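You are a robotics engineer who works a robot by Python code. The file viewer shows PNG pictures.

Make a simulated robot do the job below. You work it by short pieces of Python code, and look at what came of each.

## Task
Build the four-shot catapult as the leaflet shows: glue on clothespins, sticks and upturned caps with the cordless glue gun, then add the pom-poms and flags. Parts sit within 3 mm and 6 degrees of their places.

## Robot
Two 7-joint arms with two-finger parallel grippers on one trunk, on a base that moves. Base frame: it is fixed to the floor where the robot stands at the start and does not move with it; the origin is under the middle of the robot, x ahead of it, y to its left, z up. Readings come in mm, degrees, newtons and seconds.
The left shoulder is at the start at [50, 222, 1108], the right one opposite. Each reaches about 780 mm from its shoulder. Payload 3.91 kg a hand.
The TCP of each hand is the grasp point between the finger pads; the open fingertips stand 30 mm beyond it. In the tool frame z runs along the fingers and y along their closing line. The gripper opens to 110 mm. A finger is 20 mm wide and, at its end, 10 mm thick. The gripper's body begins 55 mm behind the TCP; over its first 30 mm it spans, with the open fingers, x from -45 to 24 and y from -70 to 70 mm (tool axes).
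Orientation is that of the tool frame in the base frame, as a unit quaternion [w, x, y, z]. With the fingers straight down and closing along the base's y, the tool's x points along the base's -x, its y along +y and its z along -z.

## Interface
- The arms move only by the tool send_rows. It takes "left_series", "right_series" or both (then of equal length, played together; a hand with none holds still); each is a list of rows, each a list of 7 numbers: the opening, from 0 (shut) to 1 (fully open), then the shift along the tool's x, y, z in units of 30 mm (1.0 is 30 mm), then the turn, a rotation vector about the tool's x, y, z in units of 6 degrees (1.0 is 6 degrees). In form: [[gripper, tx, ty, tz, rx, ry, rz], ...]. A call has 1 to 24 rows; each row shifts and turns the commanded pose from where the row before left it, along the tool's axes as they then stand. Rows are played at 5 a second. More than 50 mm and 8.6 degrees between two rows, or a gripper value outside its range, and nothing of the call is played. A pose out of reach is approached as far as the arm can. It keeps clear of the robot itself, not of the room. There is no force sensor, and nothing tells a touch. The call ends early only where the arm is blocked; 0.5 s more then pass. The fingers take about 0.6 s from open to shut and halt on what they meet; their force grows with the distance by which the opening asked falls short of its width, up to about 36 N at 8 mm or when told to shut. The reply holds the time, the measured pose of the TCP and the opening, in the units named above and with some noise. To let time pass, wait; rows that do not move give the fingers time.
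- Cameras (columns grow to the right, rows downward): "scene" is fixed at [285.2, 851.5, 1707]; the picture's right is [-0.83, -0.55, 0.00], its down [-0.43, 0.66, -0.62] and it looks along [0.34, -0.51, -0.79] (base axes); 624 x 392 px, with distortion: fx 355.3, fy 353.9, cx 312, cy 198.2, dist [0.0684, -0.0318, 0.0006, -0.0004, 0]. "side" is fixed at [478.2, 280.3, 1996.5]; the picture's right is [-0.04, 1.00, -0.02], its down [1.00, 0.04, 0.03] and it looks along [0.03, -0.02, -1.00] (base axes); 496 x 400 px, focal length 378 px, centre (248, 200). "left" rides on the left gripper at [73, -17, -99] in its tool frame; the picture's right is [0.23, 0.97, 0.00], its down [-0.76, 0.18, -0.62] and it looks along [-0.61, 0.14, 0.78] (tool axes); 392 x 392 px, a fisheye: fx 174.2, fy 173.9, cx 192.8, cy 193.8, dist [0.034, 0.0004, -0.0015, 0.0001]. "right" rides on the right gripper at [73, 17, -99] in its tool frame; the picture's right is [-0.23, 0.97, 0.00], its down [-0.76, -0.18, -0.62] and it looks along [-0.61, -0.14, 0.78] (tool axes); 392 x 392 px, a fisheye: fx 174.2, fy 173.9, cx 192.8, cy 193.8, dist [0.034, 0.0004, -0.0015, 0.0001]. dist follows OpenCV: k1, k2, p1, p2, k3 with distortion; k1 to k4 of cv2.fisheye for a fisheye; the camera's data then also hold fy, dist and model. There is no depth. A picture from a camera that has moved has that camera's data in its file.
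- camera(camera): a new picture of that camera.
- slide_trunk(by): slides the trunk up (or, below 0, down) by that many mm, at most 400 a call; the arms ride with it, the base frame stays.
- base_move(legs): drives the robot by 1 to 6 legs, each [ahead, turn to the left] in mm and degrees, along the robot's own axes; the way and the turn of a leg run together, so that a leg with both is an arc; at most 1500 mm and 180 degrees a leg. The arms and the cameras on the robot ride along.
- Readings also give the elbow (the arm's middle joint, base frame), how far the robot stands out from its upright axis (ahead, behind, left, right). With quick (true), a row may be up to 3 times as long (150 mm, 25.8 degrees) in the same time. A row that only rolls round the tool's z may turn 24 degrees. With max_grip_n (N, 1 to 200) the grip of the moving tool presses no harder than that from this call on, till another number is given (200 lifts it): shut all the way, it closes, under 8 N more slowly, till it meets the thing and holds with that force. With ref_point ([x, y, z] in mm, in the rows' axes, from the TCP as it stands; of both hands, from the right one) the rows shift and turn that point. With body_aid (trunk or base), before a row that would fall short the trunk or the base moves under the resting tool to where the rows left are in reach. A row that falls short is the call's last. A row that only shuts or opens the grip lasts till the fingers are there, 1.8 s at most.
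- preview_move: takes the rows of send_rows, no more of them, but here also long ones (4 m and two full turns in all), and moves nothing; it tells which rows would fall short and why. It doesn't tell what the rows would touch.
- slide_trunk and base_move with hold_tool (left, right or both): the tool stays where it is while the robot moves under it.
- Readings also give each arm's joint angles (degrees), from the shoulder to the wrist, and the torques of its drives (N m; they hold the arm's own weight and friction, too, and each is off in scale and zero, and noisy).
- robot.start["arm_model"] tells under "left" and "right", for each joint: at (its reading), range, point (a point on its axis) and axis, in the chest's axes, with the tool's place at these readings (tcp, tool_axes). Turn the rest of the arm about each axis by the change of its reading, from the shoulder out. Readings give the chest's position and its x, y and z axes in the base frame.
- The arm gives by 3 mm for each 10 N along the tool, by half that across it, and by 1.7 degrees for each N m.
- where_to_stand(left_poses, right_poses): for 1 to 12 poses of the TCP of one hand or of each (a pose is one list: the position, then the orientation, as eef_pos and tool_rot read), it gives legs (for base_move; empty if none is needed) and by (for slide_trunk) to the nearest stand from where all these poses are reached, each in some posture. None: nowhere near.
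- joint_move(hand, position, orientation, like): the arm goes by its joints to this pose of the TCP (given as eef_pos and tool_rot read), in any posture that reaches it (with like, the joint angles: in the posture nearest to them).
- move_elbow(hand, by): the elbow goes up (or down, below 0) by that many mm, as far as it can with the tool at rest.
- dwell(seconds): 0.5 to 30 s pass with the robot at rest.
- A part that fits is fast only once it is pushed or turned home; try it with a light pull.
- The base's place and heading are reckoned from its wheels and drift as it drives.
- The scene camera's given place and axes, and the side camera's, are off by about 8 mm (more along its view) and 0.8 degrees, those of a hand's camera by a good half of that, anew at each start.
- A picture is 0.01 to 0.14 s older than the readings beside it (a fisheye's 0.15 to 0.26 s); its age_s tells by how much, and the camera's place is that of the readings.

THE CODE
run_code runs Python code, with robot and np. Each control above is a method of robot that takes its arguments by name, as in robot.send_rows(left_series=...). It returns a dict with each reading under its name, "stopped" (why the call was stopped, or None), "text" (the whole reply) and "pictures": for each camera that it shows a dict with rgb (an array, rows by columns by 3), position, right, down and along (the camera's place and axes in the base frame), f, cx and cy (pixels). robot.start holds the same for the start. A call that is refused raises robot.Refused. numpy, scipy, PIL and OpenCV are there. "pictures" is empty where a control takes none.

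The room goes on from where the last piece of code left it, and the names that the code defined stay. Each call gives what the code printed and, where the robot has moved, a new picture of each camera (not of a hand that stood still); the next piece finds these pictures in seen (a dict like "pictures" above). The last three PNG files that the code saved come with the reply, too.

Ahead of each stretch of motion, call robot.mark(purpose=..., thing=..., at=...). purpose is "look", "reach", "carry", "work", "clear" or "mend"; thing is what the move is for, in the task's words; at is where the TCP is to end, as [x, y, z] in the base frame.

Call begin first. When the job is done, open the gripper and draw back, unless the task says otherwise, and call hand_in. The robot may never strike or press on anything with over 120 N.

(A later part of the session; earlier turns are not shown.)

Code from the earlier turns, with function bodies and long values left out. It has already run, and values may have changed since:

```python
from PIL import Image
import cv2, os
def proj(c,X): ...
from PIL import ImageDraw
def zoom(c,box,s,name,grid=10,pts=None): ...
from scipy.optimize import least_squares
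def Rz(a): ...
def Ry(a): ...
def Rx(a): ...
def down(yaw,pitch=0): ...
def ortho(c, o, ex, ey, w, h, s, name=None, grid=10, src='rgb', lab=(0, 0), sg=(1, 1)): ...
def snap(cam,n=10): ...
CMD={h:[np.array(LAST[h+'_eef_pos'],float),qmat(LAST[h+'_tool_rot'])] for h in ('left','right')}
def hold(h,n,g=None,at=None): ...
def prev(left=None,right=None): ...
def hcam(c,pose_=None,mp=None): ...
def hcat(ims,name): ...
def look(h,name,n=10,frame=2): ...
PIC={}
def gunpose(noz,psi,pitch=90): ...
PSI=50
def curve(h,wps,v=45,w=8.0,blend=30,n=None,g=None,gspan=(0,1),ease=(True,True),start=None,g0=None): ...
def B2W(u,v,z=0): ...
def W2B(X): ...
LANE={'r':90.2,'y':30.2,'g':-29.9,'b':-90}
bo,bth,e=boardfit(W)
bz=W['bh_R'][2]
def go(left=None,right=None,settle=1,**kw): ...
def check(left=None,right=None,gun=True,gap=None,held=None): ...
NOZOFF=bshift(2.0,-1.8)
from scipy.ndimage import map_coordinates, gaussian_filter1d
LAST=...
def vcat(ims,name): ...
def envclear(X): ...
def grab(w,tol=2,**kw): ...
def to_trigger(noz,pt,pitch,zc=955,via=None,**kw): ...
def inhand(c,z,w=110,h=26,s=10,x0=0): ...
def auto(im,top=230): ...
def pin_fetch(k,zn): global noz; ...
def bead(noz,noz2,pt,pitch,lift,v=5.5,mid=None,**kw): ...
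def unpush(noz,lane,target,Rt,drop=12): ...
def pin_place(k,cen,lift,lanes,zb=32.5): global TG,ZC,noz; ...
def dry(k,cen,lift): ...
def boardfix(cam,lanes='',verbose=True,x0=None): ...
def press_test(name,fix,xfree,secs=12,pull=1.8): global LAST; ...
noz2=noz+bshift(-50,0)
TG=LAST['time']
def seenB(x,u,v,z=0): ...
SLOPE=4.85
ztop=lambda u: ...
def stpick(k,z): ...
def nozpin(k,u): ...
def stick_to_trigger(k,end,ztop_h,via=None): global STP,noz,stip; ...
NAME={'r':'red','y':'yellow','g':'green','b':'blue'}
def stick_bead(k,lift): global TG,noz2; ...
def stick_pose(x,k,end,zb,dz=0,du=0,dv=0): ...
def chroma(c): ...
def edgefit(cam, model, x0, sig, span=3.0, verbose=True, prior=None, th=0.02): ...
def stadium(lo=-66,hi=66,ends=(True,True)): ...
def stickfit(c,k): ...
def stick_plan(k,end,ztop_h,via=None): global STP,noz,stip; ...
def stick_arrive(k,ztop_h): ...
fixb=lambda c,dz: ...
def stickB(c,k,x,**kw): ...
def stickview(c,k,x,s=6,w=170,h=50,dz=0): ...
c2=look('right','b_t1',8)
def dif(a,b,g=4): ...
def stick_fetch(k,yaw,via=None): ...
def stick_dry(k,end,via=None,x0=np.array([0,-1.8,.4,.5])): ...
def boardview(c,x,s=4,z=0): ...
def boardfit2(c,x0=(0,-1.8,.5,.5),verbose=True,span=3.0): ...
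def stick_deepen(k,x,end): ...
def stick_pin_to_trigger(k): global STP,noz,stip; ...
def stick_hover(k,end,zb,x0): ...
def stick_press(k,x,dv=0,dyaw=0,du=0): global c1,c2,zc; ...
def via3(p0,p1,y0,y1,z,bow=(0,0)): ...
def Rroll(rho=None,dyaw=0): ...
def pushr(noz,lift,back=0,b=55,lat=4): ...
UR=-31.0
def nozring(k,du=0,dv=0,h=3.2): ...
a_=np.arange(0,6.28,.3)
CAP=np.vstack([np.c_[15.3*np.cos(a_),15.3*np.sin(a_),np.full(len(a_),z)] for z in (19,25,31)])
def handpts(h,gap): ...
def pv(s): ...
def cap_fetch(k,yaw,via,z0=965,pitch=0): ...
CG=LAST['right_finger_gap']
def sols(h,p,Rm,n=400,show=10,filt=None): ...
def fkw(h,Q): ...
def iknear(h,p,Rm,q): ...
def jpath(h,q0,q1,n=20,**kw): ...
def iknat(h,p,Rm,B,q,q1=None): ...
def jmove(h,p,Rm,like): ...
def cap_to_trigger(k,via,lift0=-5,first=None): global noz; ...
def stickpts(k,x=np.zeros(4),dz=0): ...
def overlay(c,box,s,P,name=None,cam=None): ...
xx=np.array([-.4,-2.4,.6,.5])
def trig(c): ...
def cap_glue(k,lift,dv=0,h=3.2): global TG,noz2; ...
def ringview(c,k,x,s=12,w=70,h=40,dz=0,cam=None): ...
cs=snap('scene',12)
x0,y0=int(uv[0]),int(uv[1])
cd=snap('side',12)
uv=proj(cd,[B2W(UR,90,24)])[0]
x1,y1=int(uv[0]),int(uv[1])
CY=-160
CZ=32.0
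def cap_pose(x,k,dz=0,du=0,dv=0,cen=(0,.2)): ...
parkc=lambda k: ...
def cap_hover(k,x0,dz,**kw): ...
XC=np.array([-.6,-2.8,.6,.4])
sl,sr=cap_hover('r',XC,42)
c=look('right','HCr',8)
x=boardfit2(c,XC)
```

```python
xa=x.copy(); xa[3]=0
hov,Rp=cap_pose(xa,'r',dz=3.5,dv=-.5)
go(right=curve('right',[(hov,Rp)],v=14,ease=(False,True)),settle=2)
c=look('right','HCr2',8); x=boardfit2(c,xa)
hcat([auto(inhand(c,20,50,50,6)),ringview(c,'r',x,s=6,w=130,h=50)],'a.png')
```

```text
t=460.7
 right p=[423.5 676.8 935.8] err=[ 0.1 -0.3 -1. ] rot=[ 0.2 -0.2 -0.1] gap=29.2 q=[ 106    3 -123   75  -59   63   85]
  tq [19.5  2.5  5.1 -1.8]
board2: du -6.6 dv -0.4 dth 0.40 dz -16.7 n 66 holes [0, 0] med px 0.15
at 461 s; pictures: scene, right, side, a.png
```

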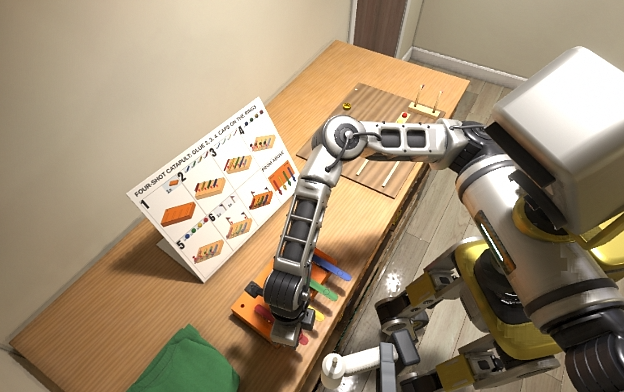

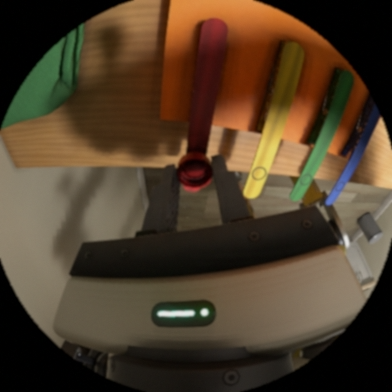

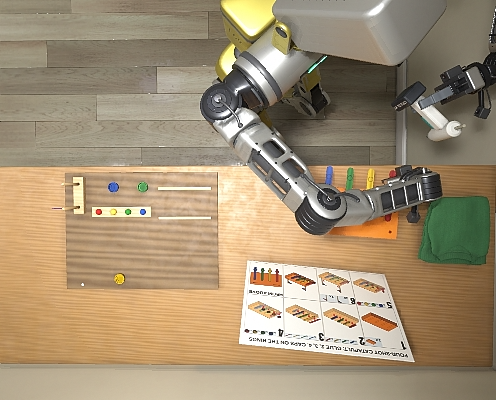

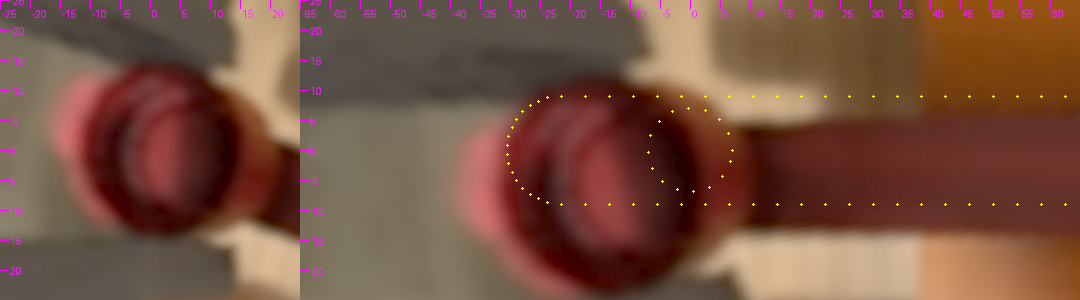

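```python
HUE={'r':(345,15),'y':(42,66),'g':(105,150),'b':(215,240)}
SOFF={k:np.zeros(5) for k in 'rygb'}   # du,dv,dz at the stick's centre, yaw, pitch
def stickT(k,y=None):
    y=SOFF[k] if y is None else y; Rs=Rz(y[3])@Ry(SLOPE+y[4]); o=np.array([88.3,LANE[k],ztop(88.3)+2])-Ry(SLOPE)@[75,0,0]+y[:3]; return o,Rs
def B2cam(P,x):  # board points (u,v,z) -> base frame, with picture correction x=(du,dv,dth,dz,rx,ry)
    Q=(P-[46,0,0])@(Rz(x[2])@Ry(x[5])@Rx(x[4])).T+[46+x[0],x[1],x[3]]; return Q@Rz(bth).T+[*bo,bz]
def feats(cam):
    F=[]  # (owner, point, normal, kind)
    for v in np.arange(-120,121,5): F+=[('B',(140,v,0),(1,0,0),0),('B',(0,v,0),(-1,0,0),0)]
    cb=W2B(cam['position'])[0]
    for u in np.arange(4,137,5):
        for s_ in (-1,1):
            if s_*cb[1]<122: F.append(('B',(u,125*s_,0),(0,s_,0),0))
    for hv in (-105,105):
        for a in np.arange(0,6.28,.3927): F.append(('B',(120+3.9*np.cos(a),hv+3.9*np.sin(a),0),(-np.cos(a),-np.sin(a),0),0))
    for k in 'rygb':
        o,Rs=stickT(k); cs_=(cb-o)@Rs
        for P,N in zip(*stadium()):
            facing=(cs_-P)@N>0
            F.append((k,P+[0,0,-2*facing],N,0))
        for a in np.arange(0,6.28,.3927): F.append((k,(-44.5+7.1*np.cos(a),7.1*np.sin(a),0),(np.cos(a),np.sin(a),0),1))
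    own=np.array([f[0] for f in F]); return own,np.array([f[1] for f in F],float),np.array([f[2] for f in F],float),np.array([f[3] for f in F])
def place(own,P,x,S=None):
    Q=P.copy()
    for k in 'rygb':
        m=own==k
        if m.any(): o,Rs=stickT(k,None if S is None else S[k]); Q[m]=P[m]@Rs.T+o
    return B2cam(Q,x)
def measure(c,x,span=2.5):
    cam=hcam(c); own,P,N,kind=feats(cam); img=cam['f32']; Lg=np.sqrt(img+2); t=np.arange(-span,span+.01,.1); T_=np.cross(N,[0,0,1.])
    hsv=cv2.cvtColor((np.clip(img,0,255)/255).astype(np.float32),cv2.COLOR_RGB2HSV)
    def hue_ok(uv,k):
        h=hsv[np.clip(uv[:,1].round().astype(int),0,391),np.clip(uv[:,0].round().astype(int),0,391)]
        lo,hi=(12,36) if k=='B' else HUE[k]; return (((h[:,0]-lo)%360)<=((hi-lo)%360))&(h[:,1]>(.6 if k=='B' else .25))&(h[:,2]>.1)
    V=0
    for o in (-.8,0,.8):
        Q=(P[:,None]+t[None,:,None]*N[:,None]+o*T_[:,None]).reshape(-1,3); uv=proj(cam,place(np.repeat(own,len(t)),Q,x))
        V=V+np.stack([map_coordinates(Lg[...,j],[uv[:,1],uv[:,0]],order=1) for j in range(3)],-1).reshape(len(P),len(t),3)/3
    rr=np.hypot(*(uv-[192.8,193.8]).T).reshape(len(P),-1).max(1)
    G=np.linalg.norm(gaussian_filter1d(V,4,axis=1,order=1,mode='nearest'),axis=2)*10
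    G2=np.maximum(gaussian_filter1d(V.mean(2),6,axis=1,order=2,mode='nearest'),0)*100; G=np.where(kind[:,None]==1,G2*2,G); i=G.argmax(1)
    ui=proj(cam,place(own,P-3*N,x)); uo=proj(cam,place(own,P+np.where(kind==1,1.5,2.6)[:,None]*N,x)); ok=np.zeros(len(P),bool)
    for k in 'Brygb':
        m=own==k; ok[m]=hue_ok(ui[m],k)&((kind[m]==1)|(k=='B')|~hue_ok(uo[m],k))
    hg=hsv[np.clip(uo[:,1].round().astype(int),0,391),np.clip(uo[:,0].round().astype(int),0,391)]
    hand=(uo[:,1]>228-(uo[:,0]-200)*.15)|((uo[:,0]>140)&(uo[:,0]<255)&(uo[:,1]>150))
    ok&=(i>2)&(i<len(t)-3)&(G.max(1)>.25)&(rr<193)&~hand
    Gw=np.maximum(G-.6*G.max(1,keepdims=True),0); tt=(Gw*t).sum(1)/np.maximum(Gw.sum(1),1e-9)
    return cam,own[ok],P[ok],T_[ok],proj(cam,place(own,P+tt[:,None]*N,x))[ok]
def resid(M,x,S=None):
    cam,own,P,T_,UE=M; a=proj(cam,place(own,P,x,S)); tn=proj(cam,place(own,P+.1*T_,x,S))-a; nn=np.c_[tn[:,1],-tn[:,0]]; nn/=np.linalg.norm(nn,axis=1)[:,None]
    return ((UE-a)*nn).sum(1)/.35
def rob(r): return np.sign(r)*np.sqrt(1.5*np.log1p(r*r/1.5))
def fitall(c,x0,verbose=True,sig=(3,3,.6,2.5,.25,.25)):
    x=np.r_[x0,0,0][:6].astype(float); xp=x.copy(); xp[4:]=0
    for it in range(4):
        M=measure(c,x,3.2 if it==0 else 2.4); r=least_squares(lambda y:np.r_[rob(resid(M,y)),(y-xp)/sig],x); x=r.x
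    if verbose: print('fit',x.round(2),'n',len(M[1]),'med px %.2f'%(np.median(np.abs(resid(M,x)))*.35))
    return x
names=['rel_r','Hr0','Hy0','rel_y','rel_g','HCr','HCr2','Tr0','Tr1']
X0={'rel_r':[-.6,-2.3,.55,.5],'Hr0':[1.9,-2.4,.7,1.4],'Hy0':[.8,-2.2,.8,1.2],'rel_y':[1.5,-2.3,.8,.6],'rel_g':[0,-2.2,.26,.4],'HCr':[-.6,-3.4,.6,-.5],'HCr2':[-.6,-3.2,.6,.5],'Tr0':[-.4,-3.4,.6,0],'Tr1':[-.4,-3,.6,0]}
SKIP={'Hr0':'r','Hy0':'ry','rel_y':'r','rel_g':'ry'}
XP={n:np.r_[X0[n],0,0] for n in names}
for it in range(3):
    Ms={}
    for n in names:
        M=measure(PIC[n],XP[n],3.2 if it==0 else 2.4); m=~np.isin(M[1],list(SKIP.get(n,''))); Ms[n]=(M[0],)+tuple(a[m] for a in M[1:])
    def F(z):
        S={k:z[5*i:5*i+5] for i,k in enumerate('rygb')}; out=[z[:20]/np.tile([2,2,1,1.5,1.5],4)]
        for j,n in enumerate(names): y=z[20+6*j:26+6*j]; out+=[rob(resid(Ms[n],y,S)),(y-np.r_[X0[n],0,0])/[3,3,.6,3,.3,.3]]
        return np.concatenate(out)
    z=least_squares(F,np.r_[np.concatenate([SOFF[k] for k in 'rygb']),np.concatenate([XP[n] for n in names])],max_nfev=12).x
    SOFF={k:z[5*i:5*i+5].copy() for i,k in enumerate('rygb')}; XP={n:z[20+6*j:26+6*j].copy() for j,n in enumerate(names)}
for n in names: print(n,XP[n].round(2),len(Ms[n][1]),'med %.2f'%(np.median(np.abs(resid(Ms[n],XP[n])))*.35))
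for k in 'rygb':
    o,Rs=stickT(k); print(k,SOFF[k].round(2),'ring',(o+Rs@[-44.5,0,0]).round(1),'end',(o+Rs@[75,0,0]).round(1))
```

```text
rel_r [-0.69 -2.88  0.5   0.18  0.12 -0.38] 244 med 0.17
Hr0 [ 1.54 -2.58  0.54  1.72  0.15 -0.4 ] 257 med 0.17
Hy0 [ 0.73 -2.31  0.76  1.02  0.13 -0.04] 252 med 0.20
rel_y [ 1.02 -2.5   0.59  0.04  0.11 -0.26] 226 med 0.24
rel_g [ 0.1  -2.72  0.27 -0.06  0.37 -0.03] 179 med 0.16
HCr [-0.29 -3.65  0.59  0.37  0.3  -0.13] 292 med 0.18
HCr2 [-0.03 -3.26  0.6   1.3  -0.05 -0.28] 296 med 0.18
Tr0 [-0.65 -4.25  0.17 -0.12  0.42 -0.01] 229 med 0.29
Tr1 [ 0.17 -3.42  0.52  1.11  0.02  0.03] 151 med 0.43
r [ 0.39  0.4  -0.98 -0.08 -0.53] ring [-30.4  90.7  22.4] end [88.7 90.5 13.4]
y [ 0.52 -1.18  0.82  0.81  0.08] ring [-30.2  28.4  24.7] end [88.8 30.1 14.4]
g [ 0.85 -0.42 -0.56  0.5  -0.72] ring [-30.  -30.7  22.7] end [ 89.2 -29.7  14.1]
b [ 0.39 -1.16 -0.37  0.13 -0.2 ] ring [-30.4 -91.3  23.3] end [ 88.7 -91.   13.6]
at 461 s; pictures: none, as the robot has not moved
```

```python
RING={}
for k in 'rygb':
    o,Rs=stickT(k); RING[k]=o+Rs@[-44.5,0,0]; RING[k][1]=.65*RING[k][1]+.35*round(LANE[k]/30)*30
def cap_target(x,k,dz,cen):
    Rm=Rz(bth+x[2])@Ry(SLOPE-.3)@Rz(-bth-x[2])@down(CY); return B2cam((RING[k]+[0,0,dz])[None],x)[0]-Rm@np.array([*cen,CZ]),Rm
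x=XP['HCr2']; tp,Rp=cap_target(x,'r',0,(0,.2)); print(tp-CMD['right'][0]); zc=tp[2]
tp=tp+[0,0,-2.8]
go(right=curve('right',[(tp+[0,0,3],Rp),(tp,None)],v=3.2,blend=0,ease=False),settle=2); print('glue age',LAST['time']-TG)
c1=look('right','Cr_p0',8); x1=fitall(c1,x+[0,0,0,-2,0,0])
hcat([zoom(dif(PIC['HCr2'],c1),(140,0,392,240),2,None,grid=0),overlay(c1,(140,0,392,240),2,np.vstack([B2cam(stadium()[0]@stickT(k)[1].T+stickT(k)[0],x1) for k in 'ry']))],'a.png')
```

```text
[ 0.92030785  0.94386536 -4.04727736]
t=461.8
 right p=[423.6 678.5 931.3] err=[-0.7  0.4  1.4] rot=[-0.3 -0.2  0.1] gap=29.2 q=[ 106    2 -124   74  -59   63   85]
  tq [18.2  2.4  4.4 -1.4]
glue age 5.699999999999989
fit [ 0.06 -3.1   0.53 -0.69  0.41 -0.16] n 270 med px 0.22
at 462 s; pictures: scene, right, side, a.png
```

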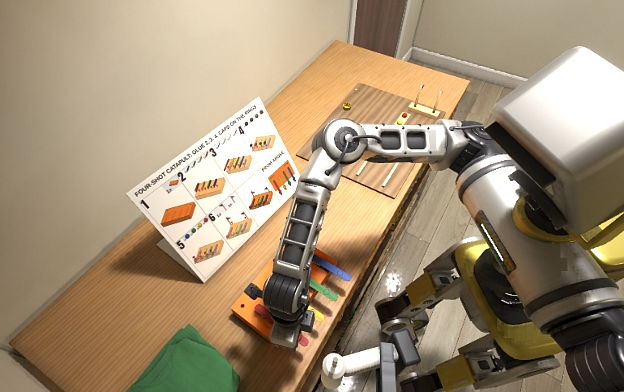

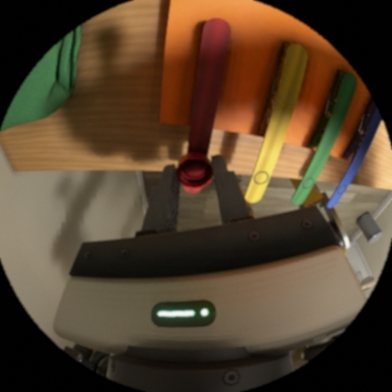

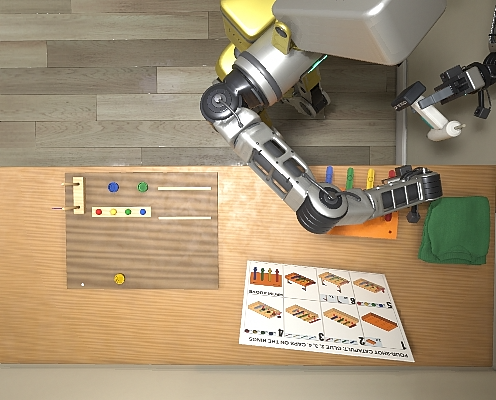

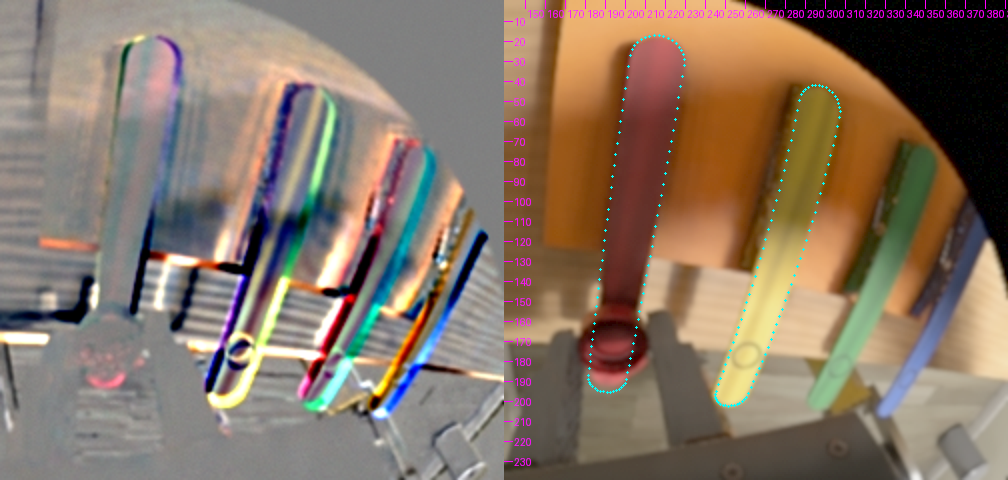

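```python
def cap_hold(k,x,secs=12,pull=1.8):
    global LAST,zc,c1,c2
    robot.mark(purpose='work',thing=NAME[k]+' cap: press on the glue',at=[float(a) for a in CMD['right'][0]])
    LAST=robot.dwell(seconds=secs); c1=look('right','C%s_p'%k,8); x1=fitall(c1,x+[0,0,0,-3,0,0])
    zc=CMD['right'][0][2]-(x1[3]-x[3]); print('contact at',round(zc,1),'pressed',round(zc-CMD['right'][0][2],1),LAST['right_joint torques'][:3])
    if not 1.5<zc-CMD['right'][0][2]<6: raise RuntimeError('contact height unexpected')
    p=CMD['right'][0].copy(); p[2]=zc+pull
    robot.mark(purpose='work',thing=NAME[k]+' cap: check the bond with a light pull',at=[float(a) for a in p])
    go(right=curve('right',[(p,None)],v=2.3,ease=False),settle=2)
    c2=look('right','C%s_u'%k,8); x2=fitall(c2,x+[0,0,0,1,0,0])
    print('hand rose from the board by %.2f mm'%((p[2]-x2[3])-(c1['cmd'][0][2]-x1[3])))
    hcat([zoom(dif(c1,c2),(60,0,392,240),1.8,None,grid=0),ringview(c2,k,x2[:4],s=5,w=100,h=50)],'a.png')
go(right=curve('right',[(CMD['right'][0]+[0,0,-1.1],None)],v=2,ease=False),settle=0)
cap_hold('r',x)
```

```text
t=462.3
 right p=[423.2 678.  930.6] err=[-1.1 -0.1  1.8] rot=[-0.3 -0.3 -0. ] gap=29.2 q=[ 106    2 -124   74  -59   63   85]
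  tq [17.7  1.4  3.5 -2.4]
fit [ 0.37 -3.12  0.55 -0.04  0.43 -0.28] n 273 med px 0.25
contact at 930.2 pressed 1.3 [18.42, 1.65, 4.42]
Traceback (most recent call last):
  File "code171", line 14, in <module>
    cap_hold('r',x)
    ~~~~~~~~^^^^^^^
  File "code171", line 6, in cap_hold
    if not 1.5<zc-CMD['right'][0][2]<6: raise RuntimeError('contact height unexpected')
                                        ^^^^^^^^^^^^^^^^^^^^^^^^^^^^^^^^^^^^^^^^^^^^^^^
RuntimeError: contact height unexpected
at 474 s; pictures: scene, side
```

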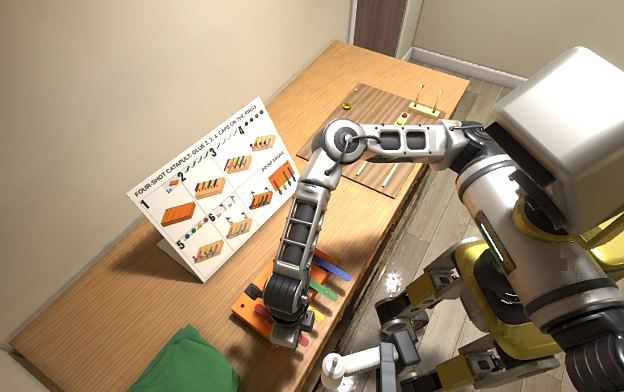

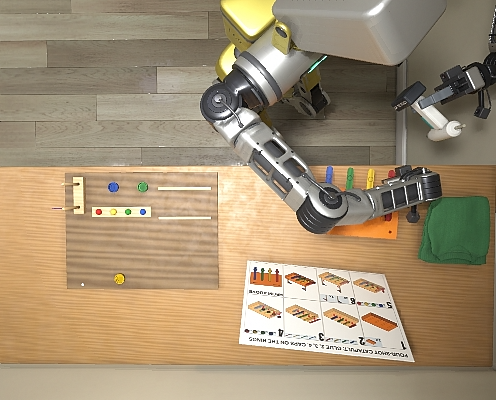

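```python
a,b=PIC['Cr_p0'],PIC['Cr_p']
hcat([zoom(dif(a,b),(140,0,392,240),2.2,None,grid=0),auto(zoom(a,(170,140,225,205),6,None)),auto(zoom(b,(170,140,225,205),6,None))],'a.png')
x1=fitall(b,x)
M=measure(b,x1); m=M[1]=='r'; Mr=(M[0],)+tuple(q[m] for q in M[1:])
r=least_squares(lambda y:np.r_[rob(resid(Mr,x1,{'r':SOFF['r']+y})),y/[.7,.3,2,.3,2]],np.zeros(5)); print(r.x.round(2))
cs=snap('scene',16); box=(240,295,320,355); hcat([zoom(PIC['rings_scene'],box,7,None),zoom(cs,box,7,None)],'b.png')
```

```text
fit [ 0.36 -3.11  0.54 -0.01  0.33 -0.19] n 267 med px 0.24
[-1.54  0.2  -0.08 -0.15 -4.09]
at 474 s; pictures: a.png, b.png
```

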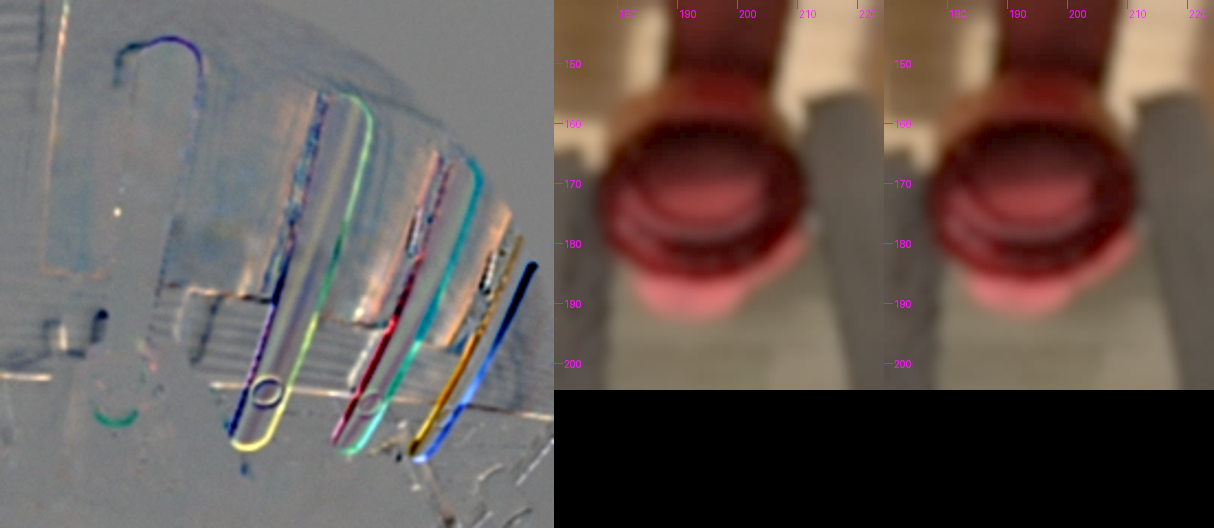

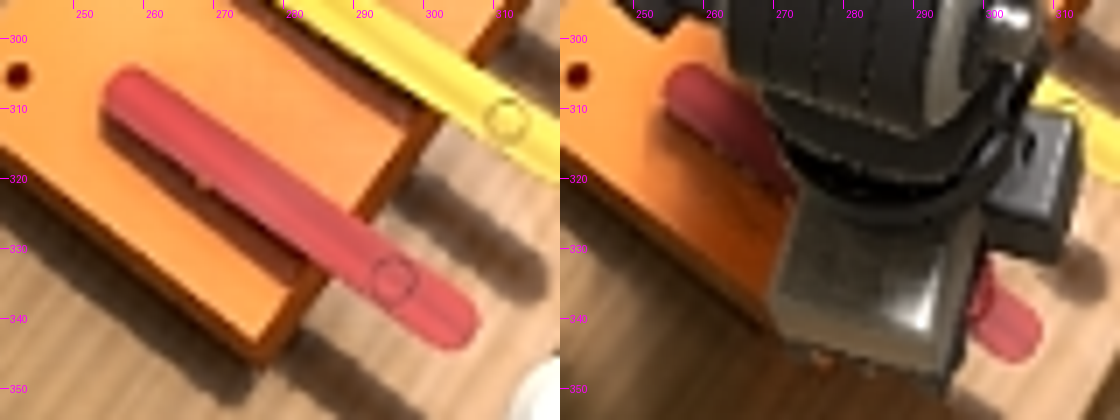

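```python
def toB(Pw,x):
    Q=(np.atleast_2d(Pw)-[*bo,bz])@Rz(bth)-[46+x[0],x[1],x[3]]; return Q@(Rz(x[2])@Ry(x[5])@Rx(x[4]))+[46,0,0]
PIV=np.array([50.,0,7.])
def hinged(k,a):
    o,Rs=stickT(k); pv_=PIV+[0,o[1],0]; y=SOFF[k].copy(); y[:3]+=Ry(-a)@(o-pv_)+pv_-o; y[4]-=a; return y
def hingefit(c,k,x):
    M=measure(c,x,3.2); m=M[1]==k; Mr=(M[0],)+tuple(q[m] for q in M[1:]); Mo=(M[0],)+tuple(q[~m] for q in M[1:])
    r=least_squares(lambda y:np.r_[rob(resid(Mr,y[:6],{k:hinged(k,y[6])})),rob(resid(Mo,y[:6])),(y[:6]-np.r_[x[:4],.2,-.15])/[3,3,.6,3,.25,.25]],np.r_[x,1.])
    cb_=toB(c['cmd'][0]+c['cmd'][1]@[0,0,CZ],r.x[:6])[0]
    print('hinge angle %.2f'%r.x[6],'x',r.x[:6].round(2),'cap bottom',cb_.round(1),'ring',RING[k].round(1)); return r.x[:6],r.x[6]
for n in ('HCr2','Cr_p0','Cr_p'): x1,ang=hingefit(PIC[n],'r',x)
```

```text
hinge angle 0.18 x [ 0.04 -3.24  0.62  1.35 -0.11 -0.3 ] cap bottom [-31.6  89.7  26.5] ring [-30.4  90.4  22.4]
hinge angle 4.58 x [ 0.15 -3.16  0.65 -0.24  0.03 -0.22] cap bottom [-30.6  90.6  20.9] ring [-30.4  90.4  22.4]
hinge angle 5.93 x [ 0.41 -3.15  0.63  0.33  0.1  -0.29] cap bottom [-30.9  90.6  19.3] ring [-30.4  90.4  22.4]
at 474 s; pictures: none, as the robot has not moved
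```

```python
def hingepts(k,a,pu,pz=7.):
    o,Rs=stickT(k); P=stadium()[0]@Rs.T+o; pv_=np.array([pu,0,pz]); return (P-pv_)@Ry(-a).T+pv_
b=PIC['Cr_p']; ims=[]
for a,pu in ((0,50),(3.5,45),(6,45),(6,25)):
    P=B2cam(hingepts('r',a,pu),x1)
    im=Image.new('RGB',(280,720)); im.paste(overlay(b,(192,8,242,58),5.6,P),(0,0)); im.paste(overlay(b,(172,128,222,205),5.6,P),(0,285)); ims.append(im)
hcat(ims,'a.png')
cs=snap('scene',32); s0=PIC['rings_scene']
def shiftof(a,b,box):
    x0,y0,x1_,y1=box; A=np.log(a['f32'][...,0]+5)-np.log(a['f32'][...,1]+5); B_=np.log(b['f32'][...,0]+5)-np.log(b['f32'][...,1]+5); yy,xx_=np.mgrid[y0:y1,x0:x1_]
    f=lambda s:(map_coordinates(B_,[yy+s[1],xx_+s[0]],order=1)*s[2]+s[3]-A[y0:y1,x0:x1_]).ravel()
    return least_squares(f,[0.1,.3,1,0]).x.round(2)
print('tip',shiftof(s0,cs,(301,335,312,349)),'end',shiftof(s0,cs,(251,300,261,309)),'hole',shiftof(s0,cs,(237,301,247,310)))
for a,pu in ((3.5,45),(6,45),(6,25)):
    d=proj(cs,B2cam(hingepts('r',a,pu),x1))-proj(cs,B2cam(hingepts('r',0,pu),x1)); i=stadium()[0][:,0]; print(a,pu,d[i.argmin()].round(2),d[i.argmax()].round(2))
```

```text
tip [ 0.38  0.77  1.15 -0.03] end [ 0.2   0.14  1.11 -0.18] hole [ 0.03  0.05  1.   -0.01]
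3.5 45 [0.31 1.08] [ 0.04 -0.3 ]
6 45 [0.43 1.78] [ 0.1  -0.48]
6 25 [0.49 1.55] [ 0.04 -0.78]
at 474 s; pictures: a.png
```

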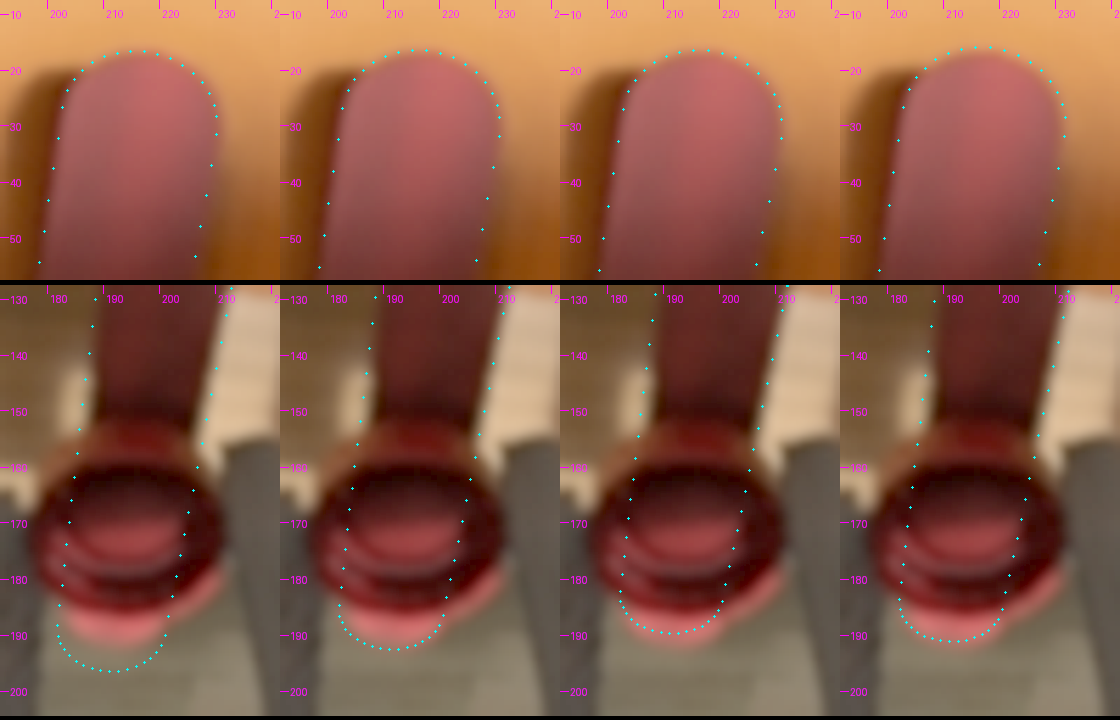

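```python
def arc(k,x,ang,extra=0):
    pv_=B2cam(np.array([[45,LANE[k],7.]]),x)[0]; A=Rz(bth+x[2])@Ry(ang)@Rz(-bth-x[2]); p,Rm=CMD['right']
    return pv_+A@(p-pv_)+[0,0,extra],A@Rm
pn,Rn=arc('r',x1,3.0,1.1); print(pn-CMD['right'][0])
robot.mark(purpose='work',thing='red cap: check the bond with a light pull',at=[float(a) for a in pn+[0,0,1.8]])
go(right=curve('right',[(pn,Rn)],v=2.6,ease=False),settle=2)
c1=look('right','Cr_n',8); xa=fitall(c1,x)
go(right=curve('right',[(pn+[0,0,2.0],Rn)],v=2.3,ease=False),settle=2)
c2=look('right','Cr_u',8); xb=fitall(c2,x+[0,0,0,1,0,0]); print('rose',2-(xb[3]-xa[3]))
hcat([zoom(dif(c1,c2),(60,0,392,240),1.8,None,grid=0)]+[auto(zoom(k_,(170,140,225,205),5,None)) for k_ in (c1,c2)],'a.png')
```

```text
[ 2.39105335 -0.01278846  4.88164466]
t=475.3
 right p=[426.5 677.3 933.6] err=[-0.2 -0.8 -0.1] rot=[-0.1  0.  -0.1] gap=29.2 q=[ 104    4 -122   73  -57   64   82]
  tq [19.3  1.   4.9 -1.3]
fit [ 0.11 -3.44  0.63  0.2   0.18 -0.33] n 289 med px 0.20
t=476.0
 right p=[426.  677.7 934.9] err=[-0.7 -0.4 -0.8] rot=[-0.1  0.  -0.1] gap=29.2 q=[ 105    4 -122   73  -57   64   82]
  tq [19.6  2.6  5.1 -1.8]
fit [-0.02 -3.44  0.65  0.94  0.16 -0.4 ] n 300 med px 0.18
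rose 1.2641377325320389
at 476 s; pictures: scene, right, side, a.png
```

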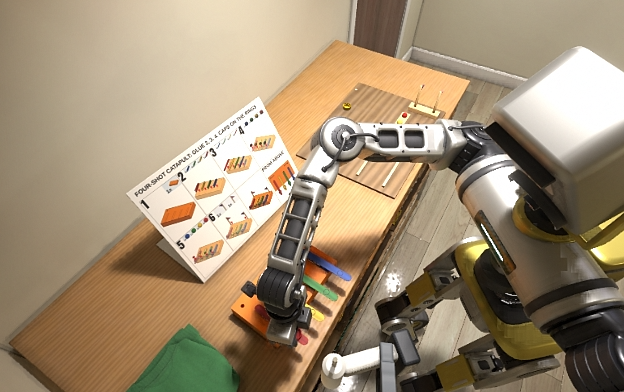

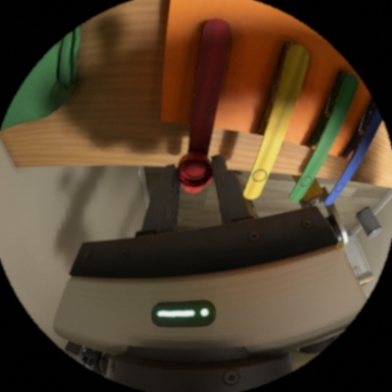

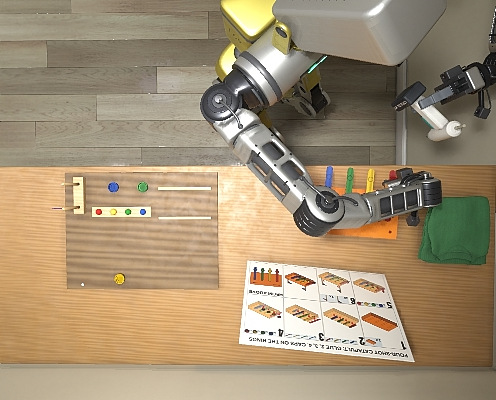

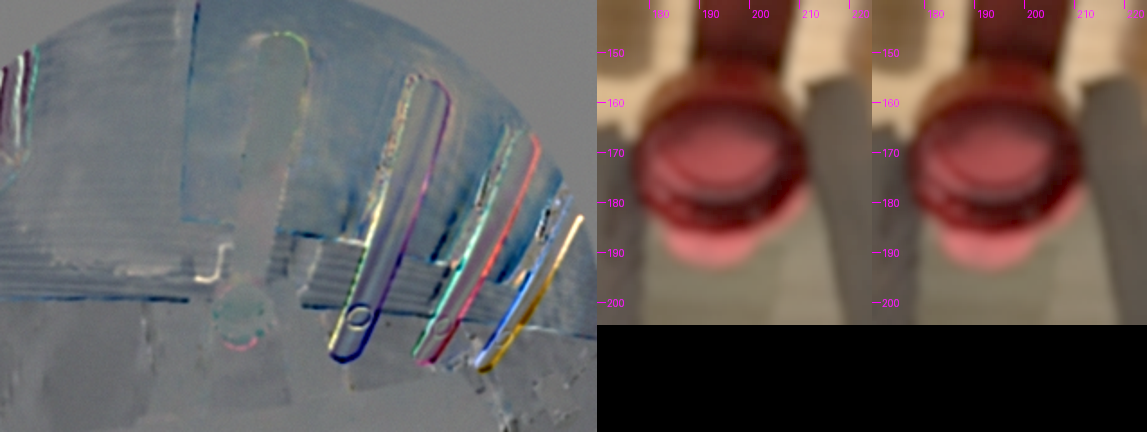

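```python
print(toB(c2['cmd'][0]+c2['cmd'][1]@[0,0,CZ],xb).round(1),RING['r'].round(1))
go(right=curve('right',[(CMD['right'][0]+[0,0,2.5],None)],v=2.5,ease=False),settle=2)
c3=look('right','Cr_u2',8); xc=fitall(c3,x+[0,0,0,1,0,0]); print('rose',2.5-(xc[3]-xb[3]))
hcat([zoom(dif(c2,c3),(60,0,392,240),1.8,None,grid=0)]+[overlay(k_,(170,140,225,205),5,B2cam(hingepts('r',0,45),x_)) for k_,x_ in ((c2,xb),(c3,xc))],'a.png')
```

```text
[[-29.6  91.   25.7]] [-30.4  90.4  22.4]
t=476.7
 right p=[427.4 677.7 936.8] err=[ 0.7 -0.4 -1.4] rot=[-0.1  0.  -0.1] gap=29.2 q=[ 105    4 -122   73  -57   65   82]
  tq [19.6  2.3  5.2 -2.4]
fit [-0.06 -3.54  0.68  0.9   0.16 -0.39] n 286 med px 0.19
rose 2.538290696828022
at 477 s; pictures: scene, side, a.png
```

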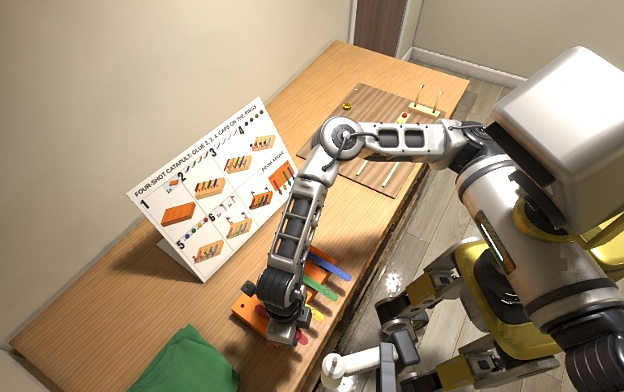

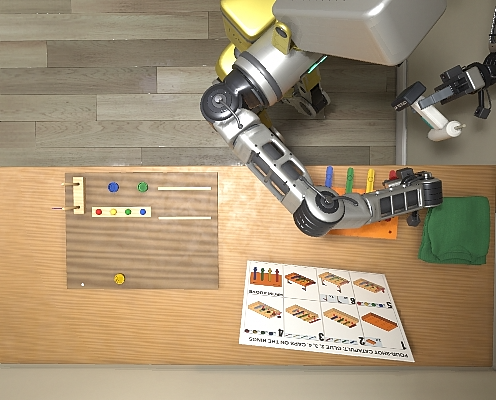

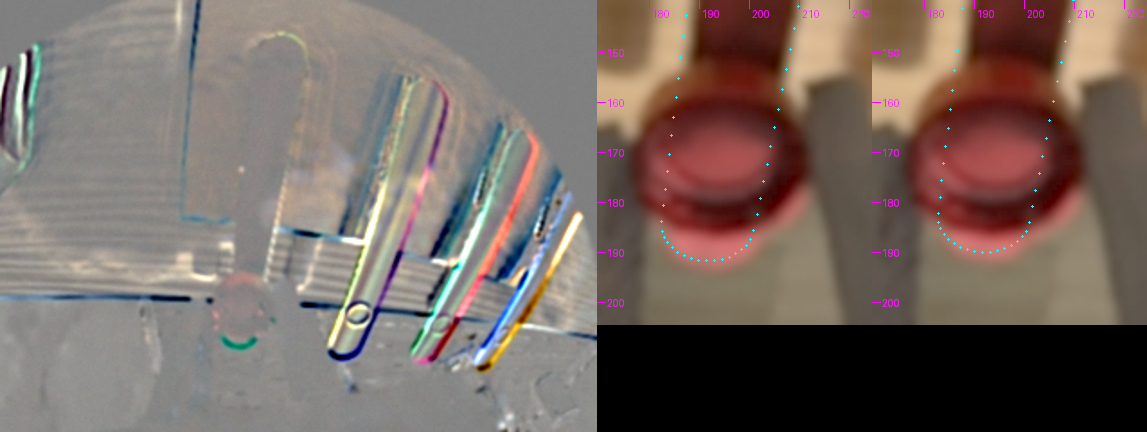

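```python
cs=snap('scene',32)
print('tip',shiftof(s0,cs,(301,335,312,349)),'end',shiftof(s0,cs,(251,300,261,309)))
L=[('HCr2',XP['HCr2']),('Cr_p',x1),('Cr_n',xa),('Cr_u',xb),('Cr_u2',xc)]
hcat([overlay(PIC[n],(172,135,218,200),5,B2cam(hingepts('r',0,45),x_)) for n,x_ in L],'a.png')
def prof(c): 
    a=c['f32']; return (a[:,190:197,0]-a[:,190:197,1]).mean(1)
for n,x_ in L:
    p_=prof(PIC[n]); j=np.arange(186,200); th=p_[188:191].max()/2; e=np.interp(-th,-p_[189:199],np.arange(189,199))
    m=proj(hcam(PIC[n]),B2cam(hingepts('r',0,45),x_))[:,1].max(); print(n,'tip',e.round(2),'model',m.round(2),(e-m).round(2),'cap bottom',toB(PIC[n]['cmd'][0]+PIC[n]['cmd'][1]@[0,0,CZ],x_).round(1))
```

```text
tip [ 0.1   0.24  1.09 -0.01] end [ 0.2   0.03  1.05 -0.23]
HCr2 tip 191.53 model 190.76 0.77 cap bottom [[-31.5  89.7  26.5]]
Cr_p tip 191.8 model 196.51 -4.71 cap bottom [[-30.9  90.6  19.3]]
Cr_n tip 192.46 model 192.56 -0.09 cap bottom [[-29.8  90.9  24.4]]
Cr_u tip 192.88 model 191.69 1.19 cap bottom [[-29.6  91.   25.7]]
Cr_u2 tip 191.41 model 189.98 1.43 cap bottom [[-29.5  91.1  28.3]]
at 477 s; pictures: a.png
```

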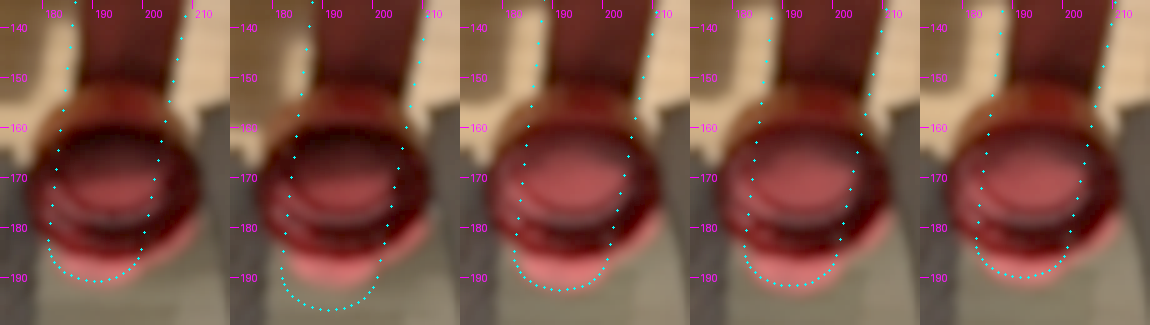

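```python
CZ=34.2; CAP=np.vstack([np.c_[15.3*np.cos(a_),15.3*np.sin(a_),np.full(len(a_),z)] for z in (20,27,34)])
RS={k:(lambda o,Rs:o+Rs@[-44.5,0,0])(*stickT(k)) for k in 'rygb'}
def nozring(k,du=0,dv=0,h=3.8):
    u,v,z=RS[k]; return B2W(u+du-1.0+.0105*(90-v),v+dv-3.3,z+h-du*.08)-NOZOFF
OVAL=[(10.5,3.5),(-9,3.5),(-11.5,0),(-9,-3.5),(12,-3.5)]
noz=nozring('r',*OVAL[0]); p,Rm=CMD['right']; pre=pushr(noz,-4,30)
sr=curve('right',[(p+[3,-5,30],None),(pre[0]+[6,-8,14],pre[1]),pre],v=[16,22,14],w=8.3,blend=12,ease=(True,False))
sr+=curve('right',[pushr(noz,-4)],v=11,start=sr[-1],ease=(False,True))
sl=curve('left',[gunpose(noz+[-45,25,62],PSI),gunpose(noz+[0,0,30],PSI),gunpose(noz,PSI)],v=[34,26,13])
sl=hold('left',max(0,len(sr)-len(sl)-2))+sl; print(len(sl),len(sr))
for i in range(0,len(sr),2): check([sl[min(i,len(sl)-1)]],[sr[i]],gap=CG,held=CAP)
prev(sl,sr)
```

```text
14 16
1 rows {'r below': (65, 0), 'r pin g': (92, 0), 'r pin r': (24, 0), 'r pin y': (37, 0), 'r stick g': (80, 0), 'r stick y': (21, 0), 'r stick r': (5, 0), 'hands': (60, 0, array([-26., -72., -83.]))}
1 rows {'r below': (63, 0), 'r pin g': (92, 0), 'r pin r': (41, 0), 'r pin y': (46, 0), 'r stick g': (79, 0), 'r stick y': (34, 0), 'r stick r': (28, 0), 'hands': (61, 0, array([-26., -72., -55.]))}
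1 rows {'r below': (59, 0), 'r pin g': (82, 0), 'r pin r': (48, 0), 'r pin y': (43, 0), 'r stick g': (69, 0), 'r stick y': (32, 0), 'r stick r': (35, 0), 'hands': (84, 0, array([-26., -72., -55.]))}
1 rows {'l stick r': (88, 0), 'r below': (61, 0), 'r pin g': (73, 0), 'r pin r': (59, 0), 'r pin y': (43, 0), 'r pin b': (96, 0), 'r stick b': (87, 0), 'r stick g': (60, 0), 'r stick y': (33, 0), 'r stick r': (47, 0), 'hands': (79, 0, array([-26., -72., -55.]))}
1 rows {'l pin r': (86, 0), 'l stick y': (86, 0), 'l stick r': (53, 0), 'r below': (68, 0), 'r pin g': (67, 0), 'r pin r': (72, 0), 'r pin y': (48, 0), 'r pin b': (73, 0), 'r stick b': (64, 0), 'r stick g': (53, 0), 'r stick y': (37, 0), 'r stick r': (62, 0), 'hands': (44, 0, array([ 10., -26.,  31.]))}
1 rows {'l below': (80, 0), 'l pin r': (44, 0), 'l pin y': (72, 0), 'l stick b': (92, 0), 'l stick g': (75, 0), 'l stick y': (58, 0), 'l stick r': (26, 0), 'r below': (71, 0), 'r pin g': (51, 0), 'r pin r': (79, 0), 'r pin y': (51, 0), 'r pin b': (53, 0), 'r stick b': (45, 0), 'r stick g': (42, 0), 'r stick y': (40, 0), 'r stick r': (70, 0), 'hands': (31, 0, array([ 10., -26.,  30.]))}
1 rows {'l below': (58, 0), 'l pin g': (95, 0), 'l pin r': (28, 0), 'l pin y': (59, 0), 'l stick b': (74, 0), 'l stick g': (53, 0), 'l stick y': (44, 0), 'l stick r': (4, 0), 'r below': (56, 0), 'r pin g': (37, 0), 'r pin r': (65, 0), 'r pin y': (42, 0), 'r pin b': (45, 0), 'r stick b': (37, 0), 'r stick g': (28, 0), 'r stick y': (25, 0), 'r stick r': (54, 0), 'hands': (22, 0, array([-10., -26.,  21.]))}
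1 rows {'l below': (52, 0), 'l pin g': (91, 0), 'l pin r': (25, 0), 'l pin y': (55, 0), 'l stick b': (70, 0), 'l stick g': (47, 0), 'l stick y': (41, 0), 'l stick r': (0, 0), 'r below': (48, 0), 'r pin g': (28, 0), 'r pin r': (60, 0), 'r pin y': (40, 0), 'r pin b': (45, 0), 'r stick b': (37, 0), 'r stick g': (19, 0), 'r stick y': (17, 0), 'r stick r': (42, 0), 'hands': (15, 0, array([  7., -30.,   2.]))}
every row is in reach
at 477 s; pictures: scene, side
```

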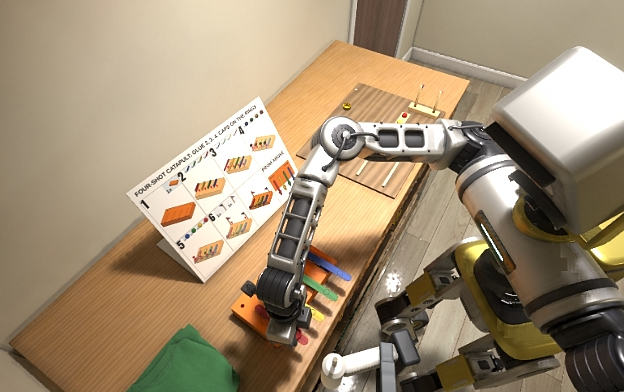

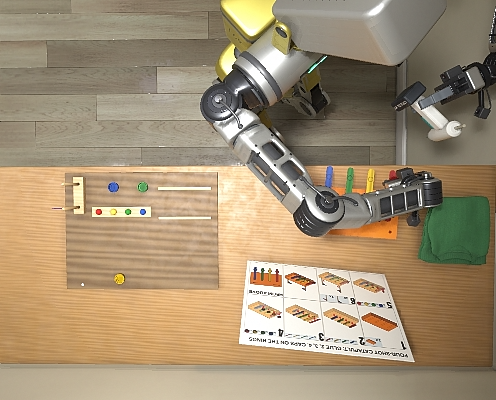

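```python
robot.mark(purpose='mend',thing='red cap: not bonded, glue its ring again',at=[float(a) for a in sr[-1][0]])
go(left=sl,right=sr,settle=2)
c=look('right','Tr2',10); cl=look('left','TLr2',8); print(trig(cl)); xt=fitall(c,[-.3,-3.5,.5,.5])
ringview(c,'r',xt[:4],dz=-1.4).save('a.png'); auto(zoom(cl,(90,70,200,170),5.6,None)).save('b.png')
```

```text
t=480.4
 left p=[ 365.1  630.  1008.2] err=[-2.1  0.9 -3.2] rot=[-0.1 -0.2 -0.2] gap=31.6 q=[  87   40 -117   93   17   57  -36]
 right p=[422.2 619.6 956.2] err=[ 0.6 -0.  -0.3] rot=[-0.2  0.2  0. ] gap=29.2 q=[ 77  44 -96  99 -44  38  19]
  tq [16.   0.5  7.6  1.8]
144.6
fit [ 0.65 -2.8   0.72  1.    0.24  0.05] n 138 med px 0.36
at 480 s; pictures: scene, right, left, side, a.png, b.png
```

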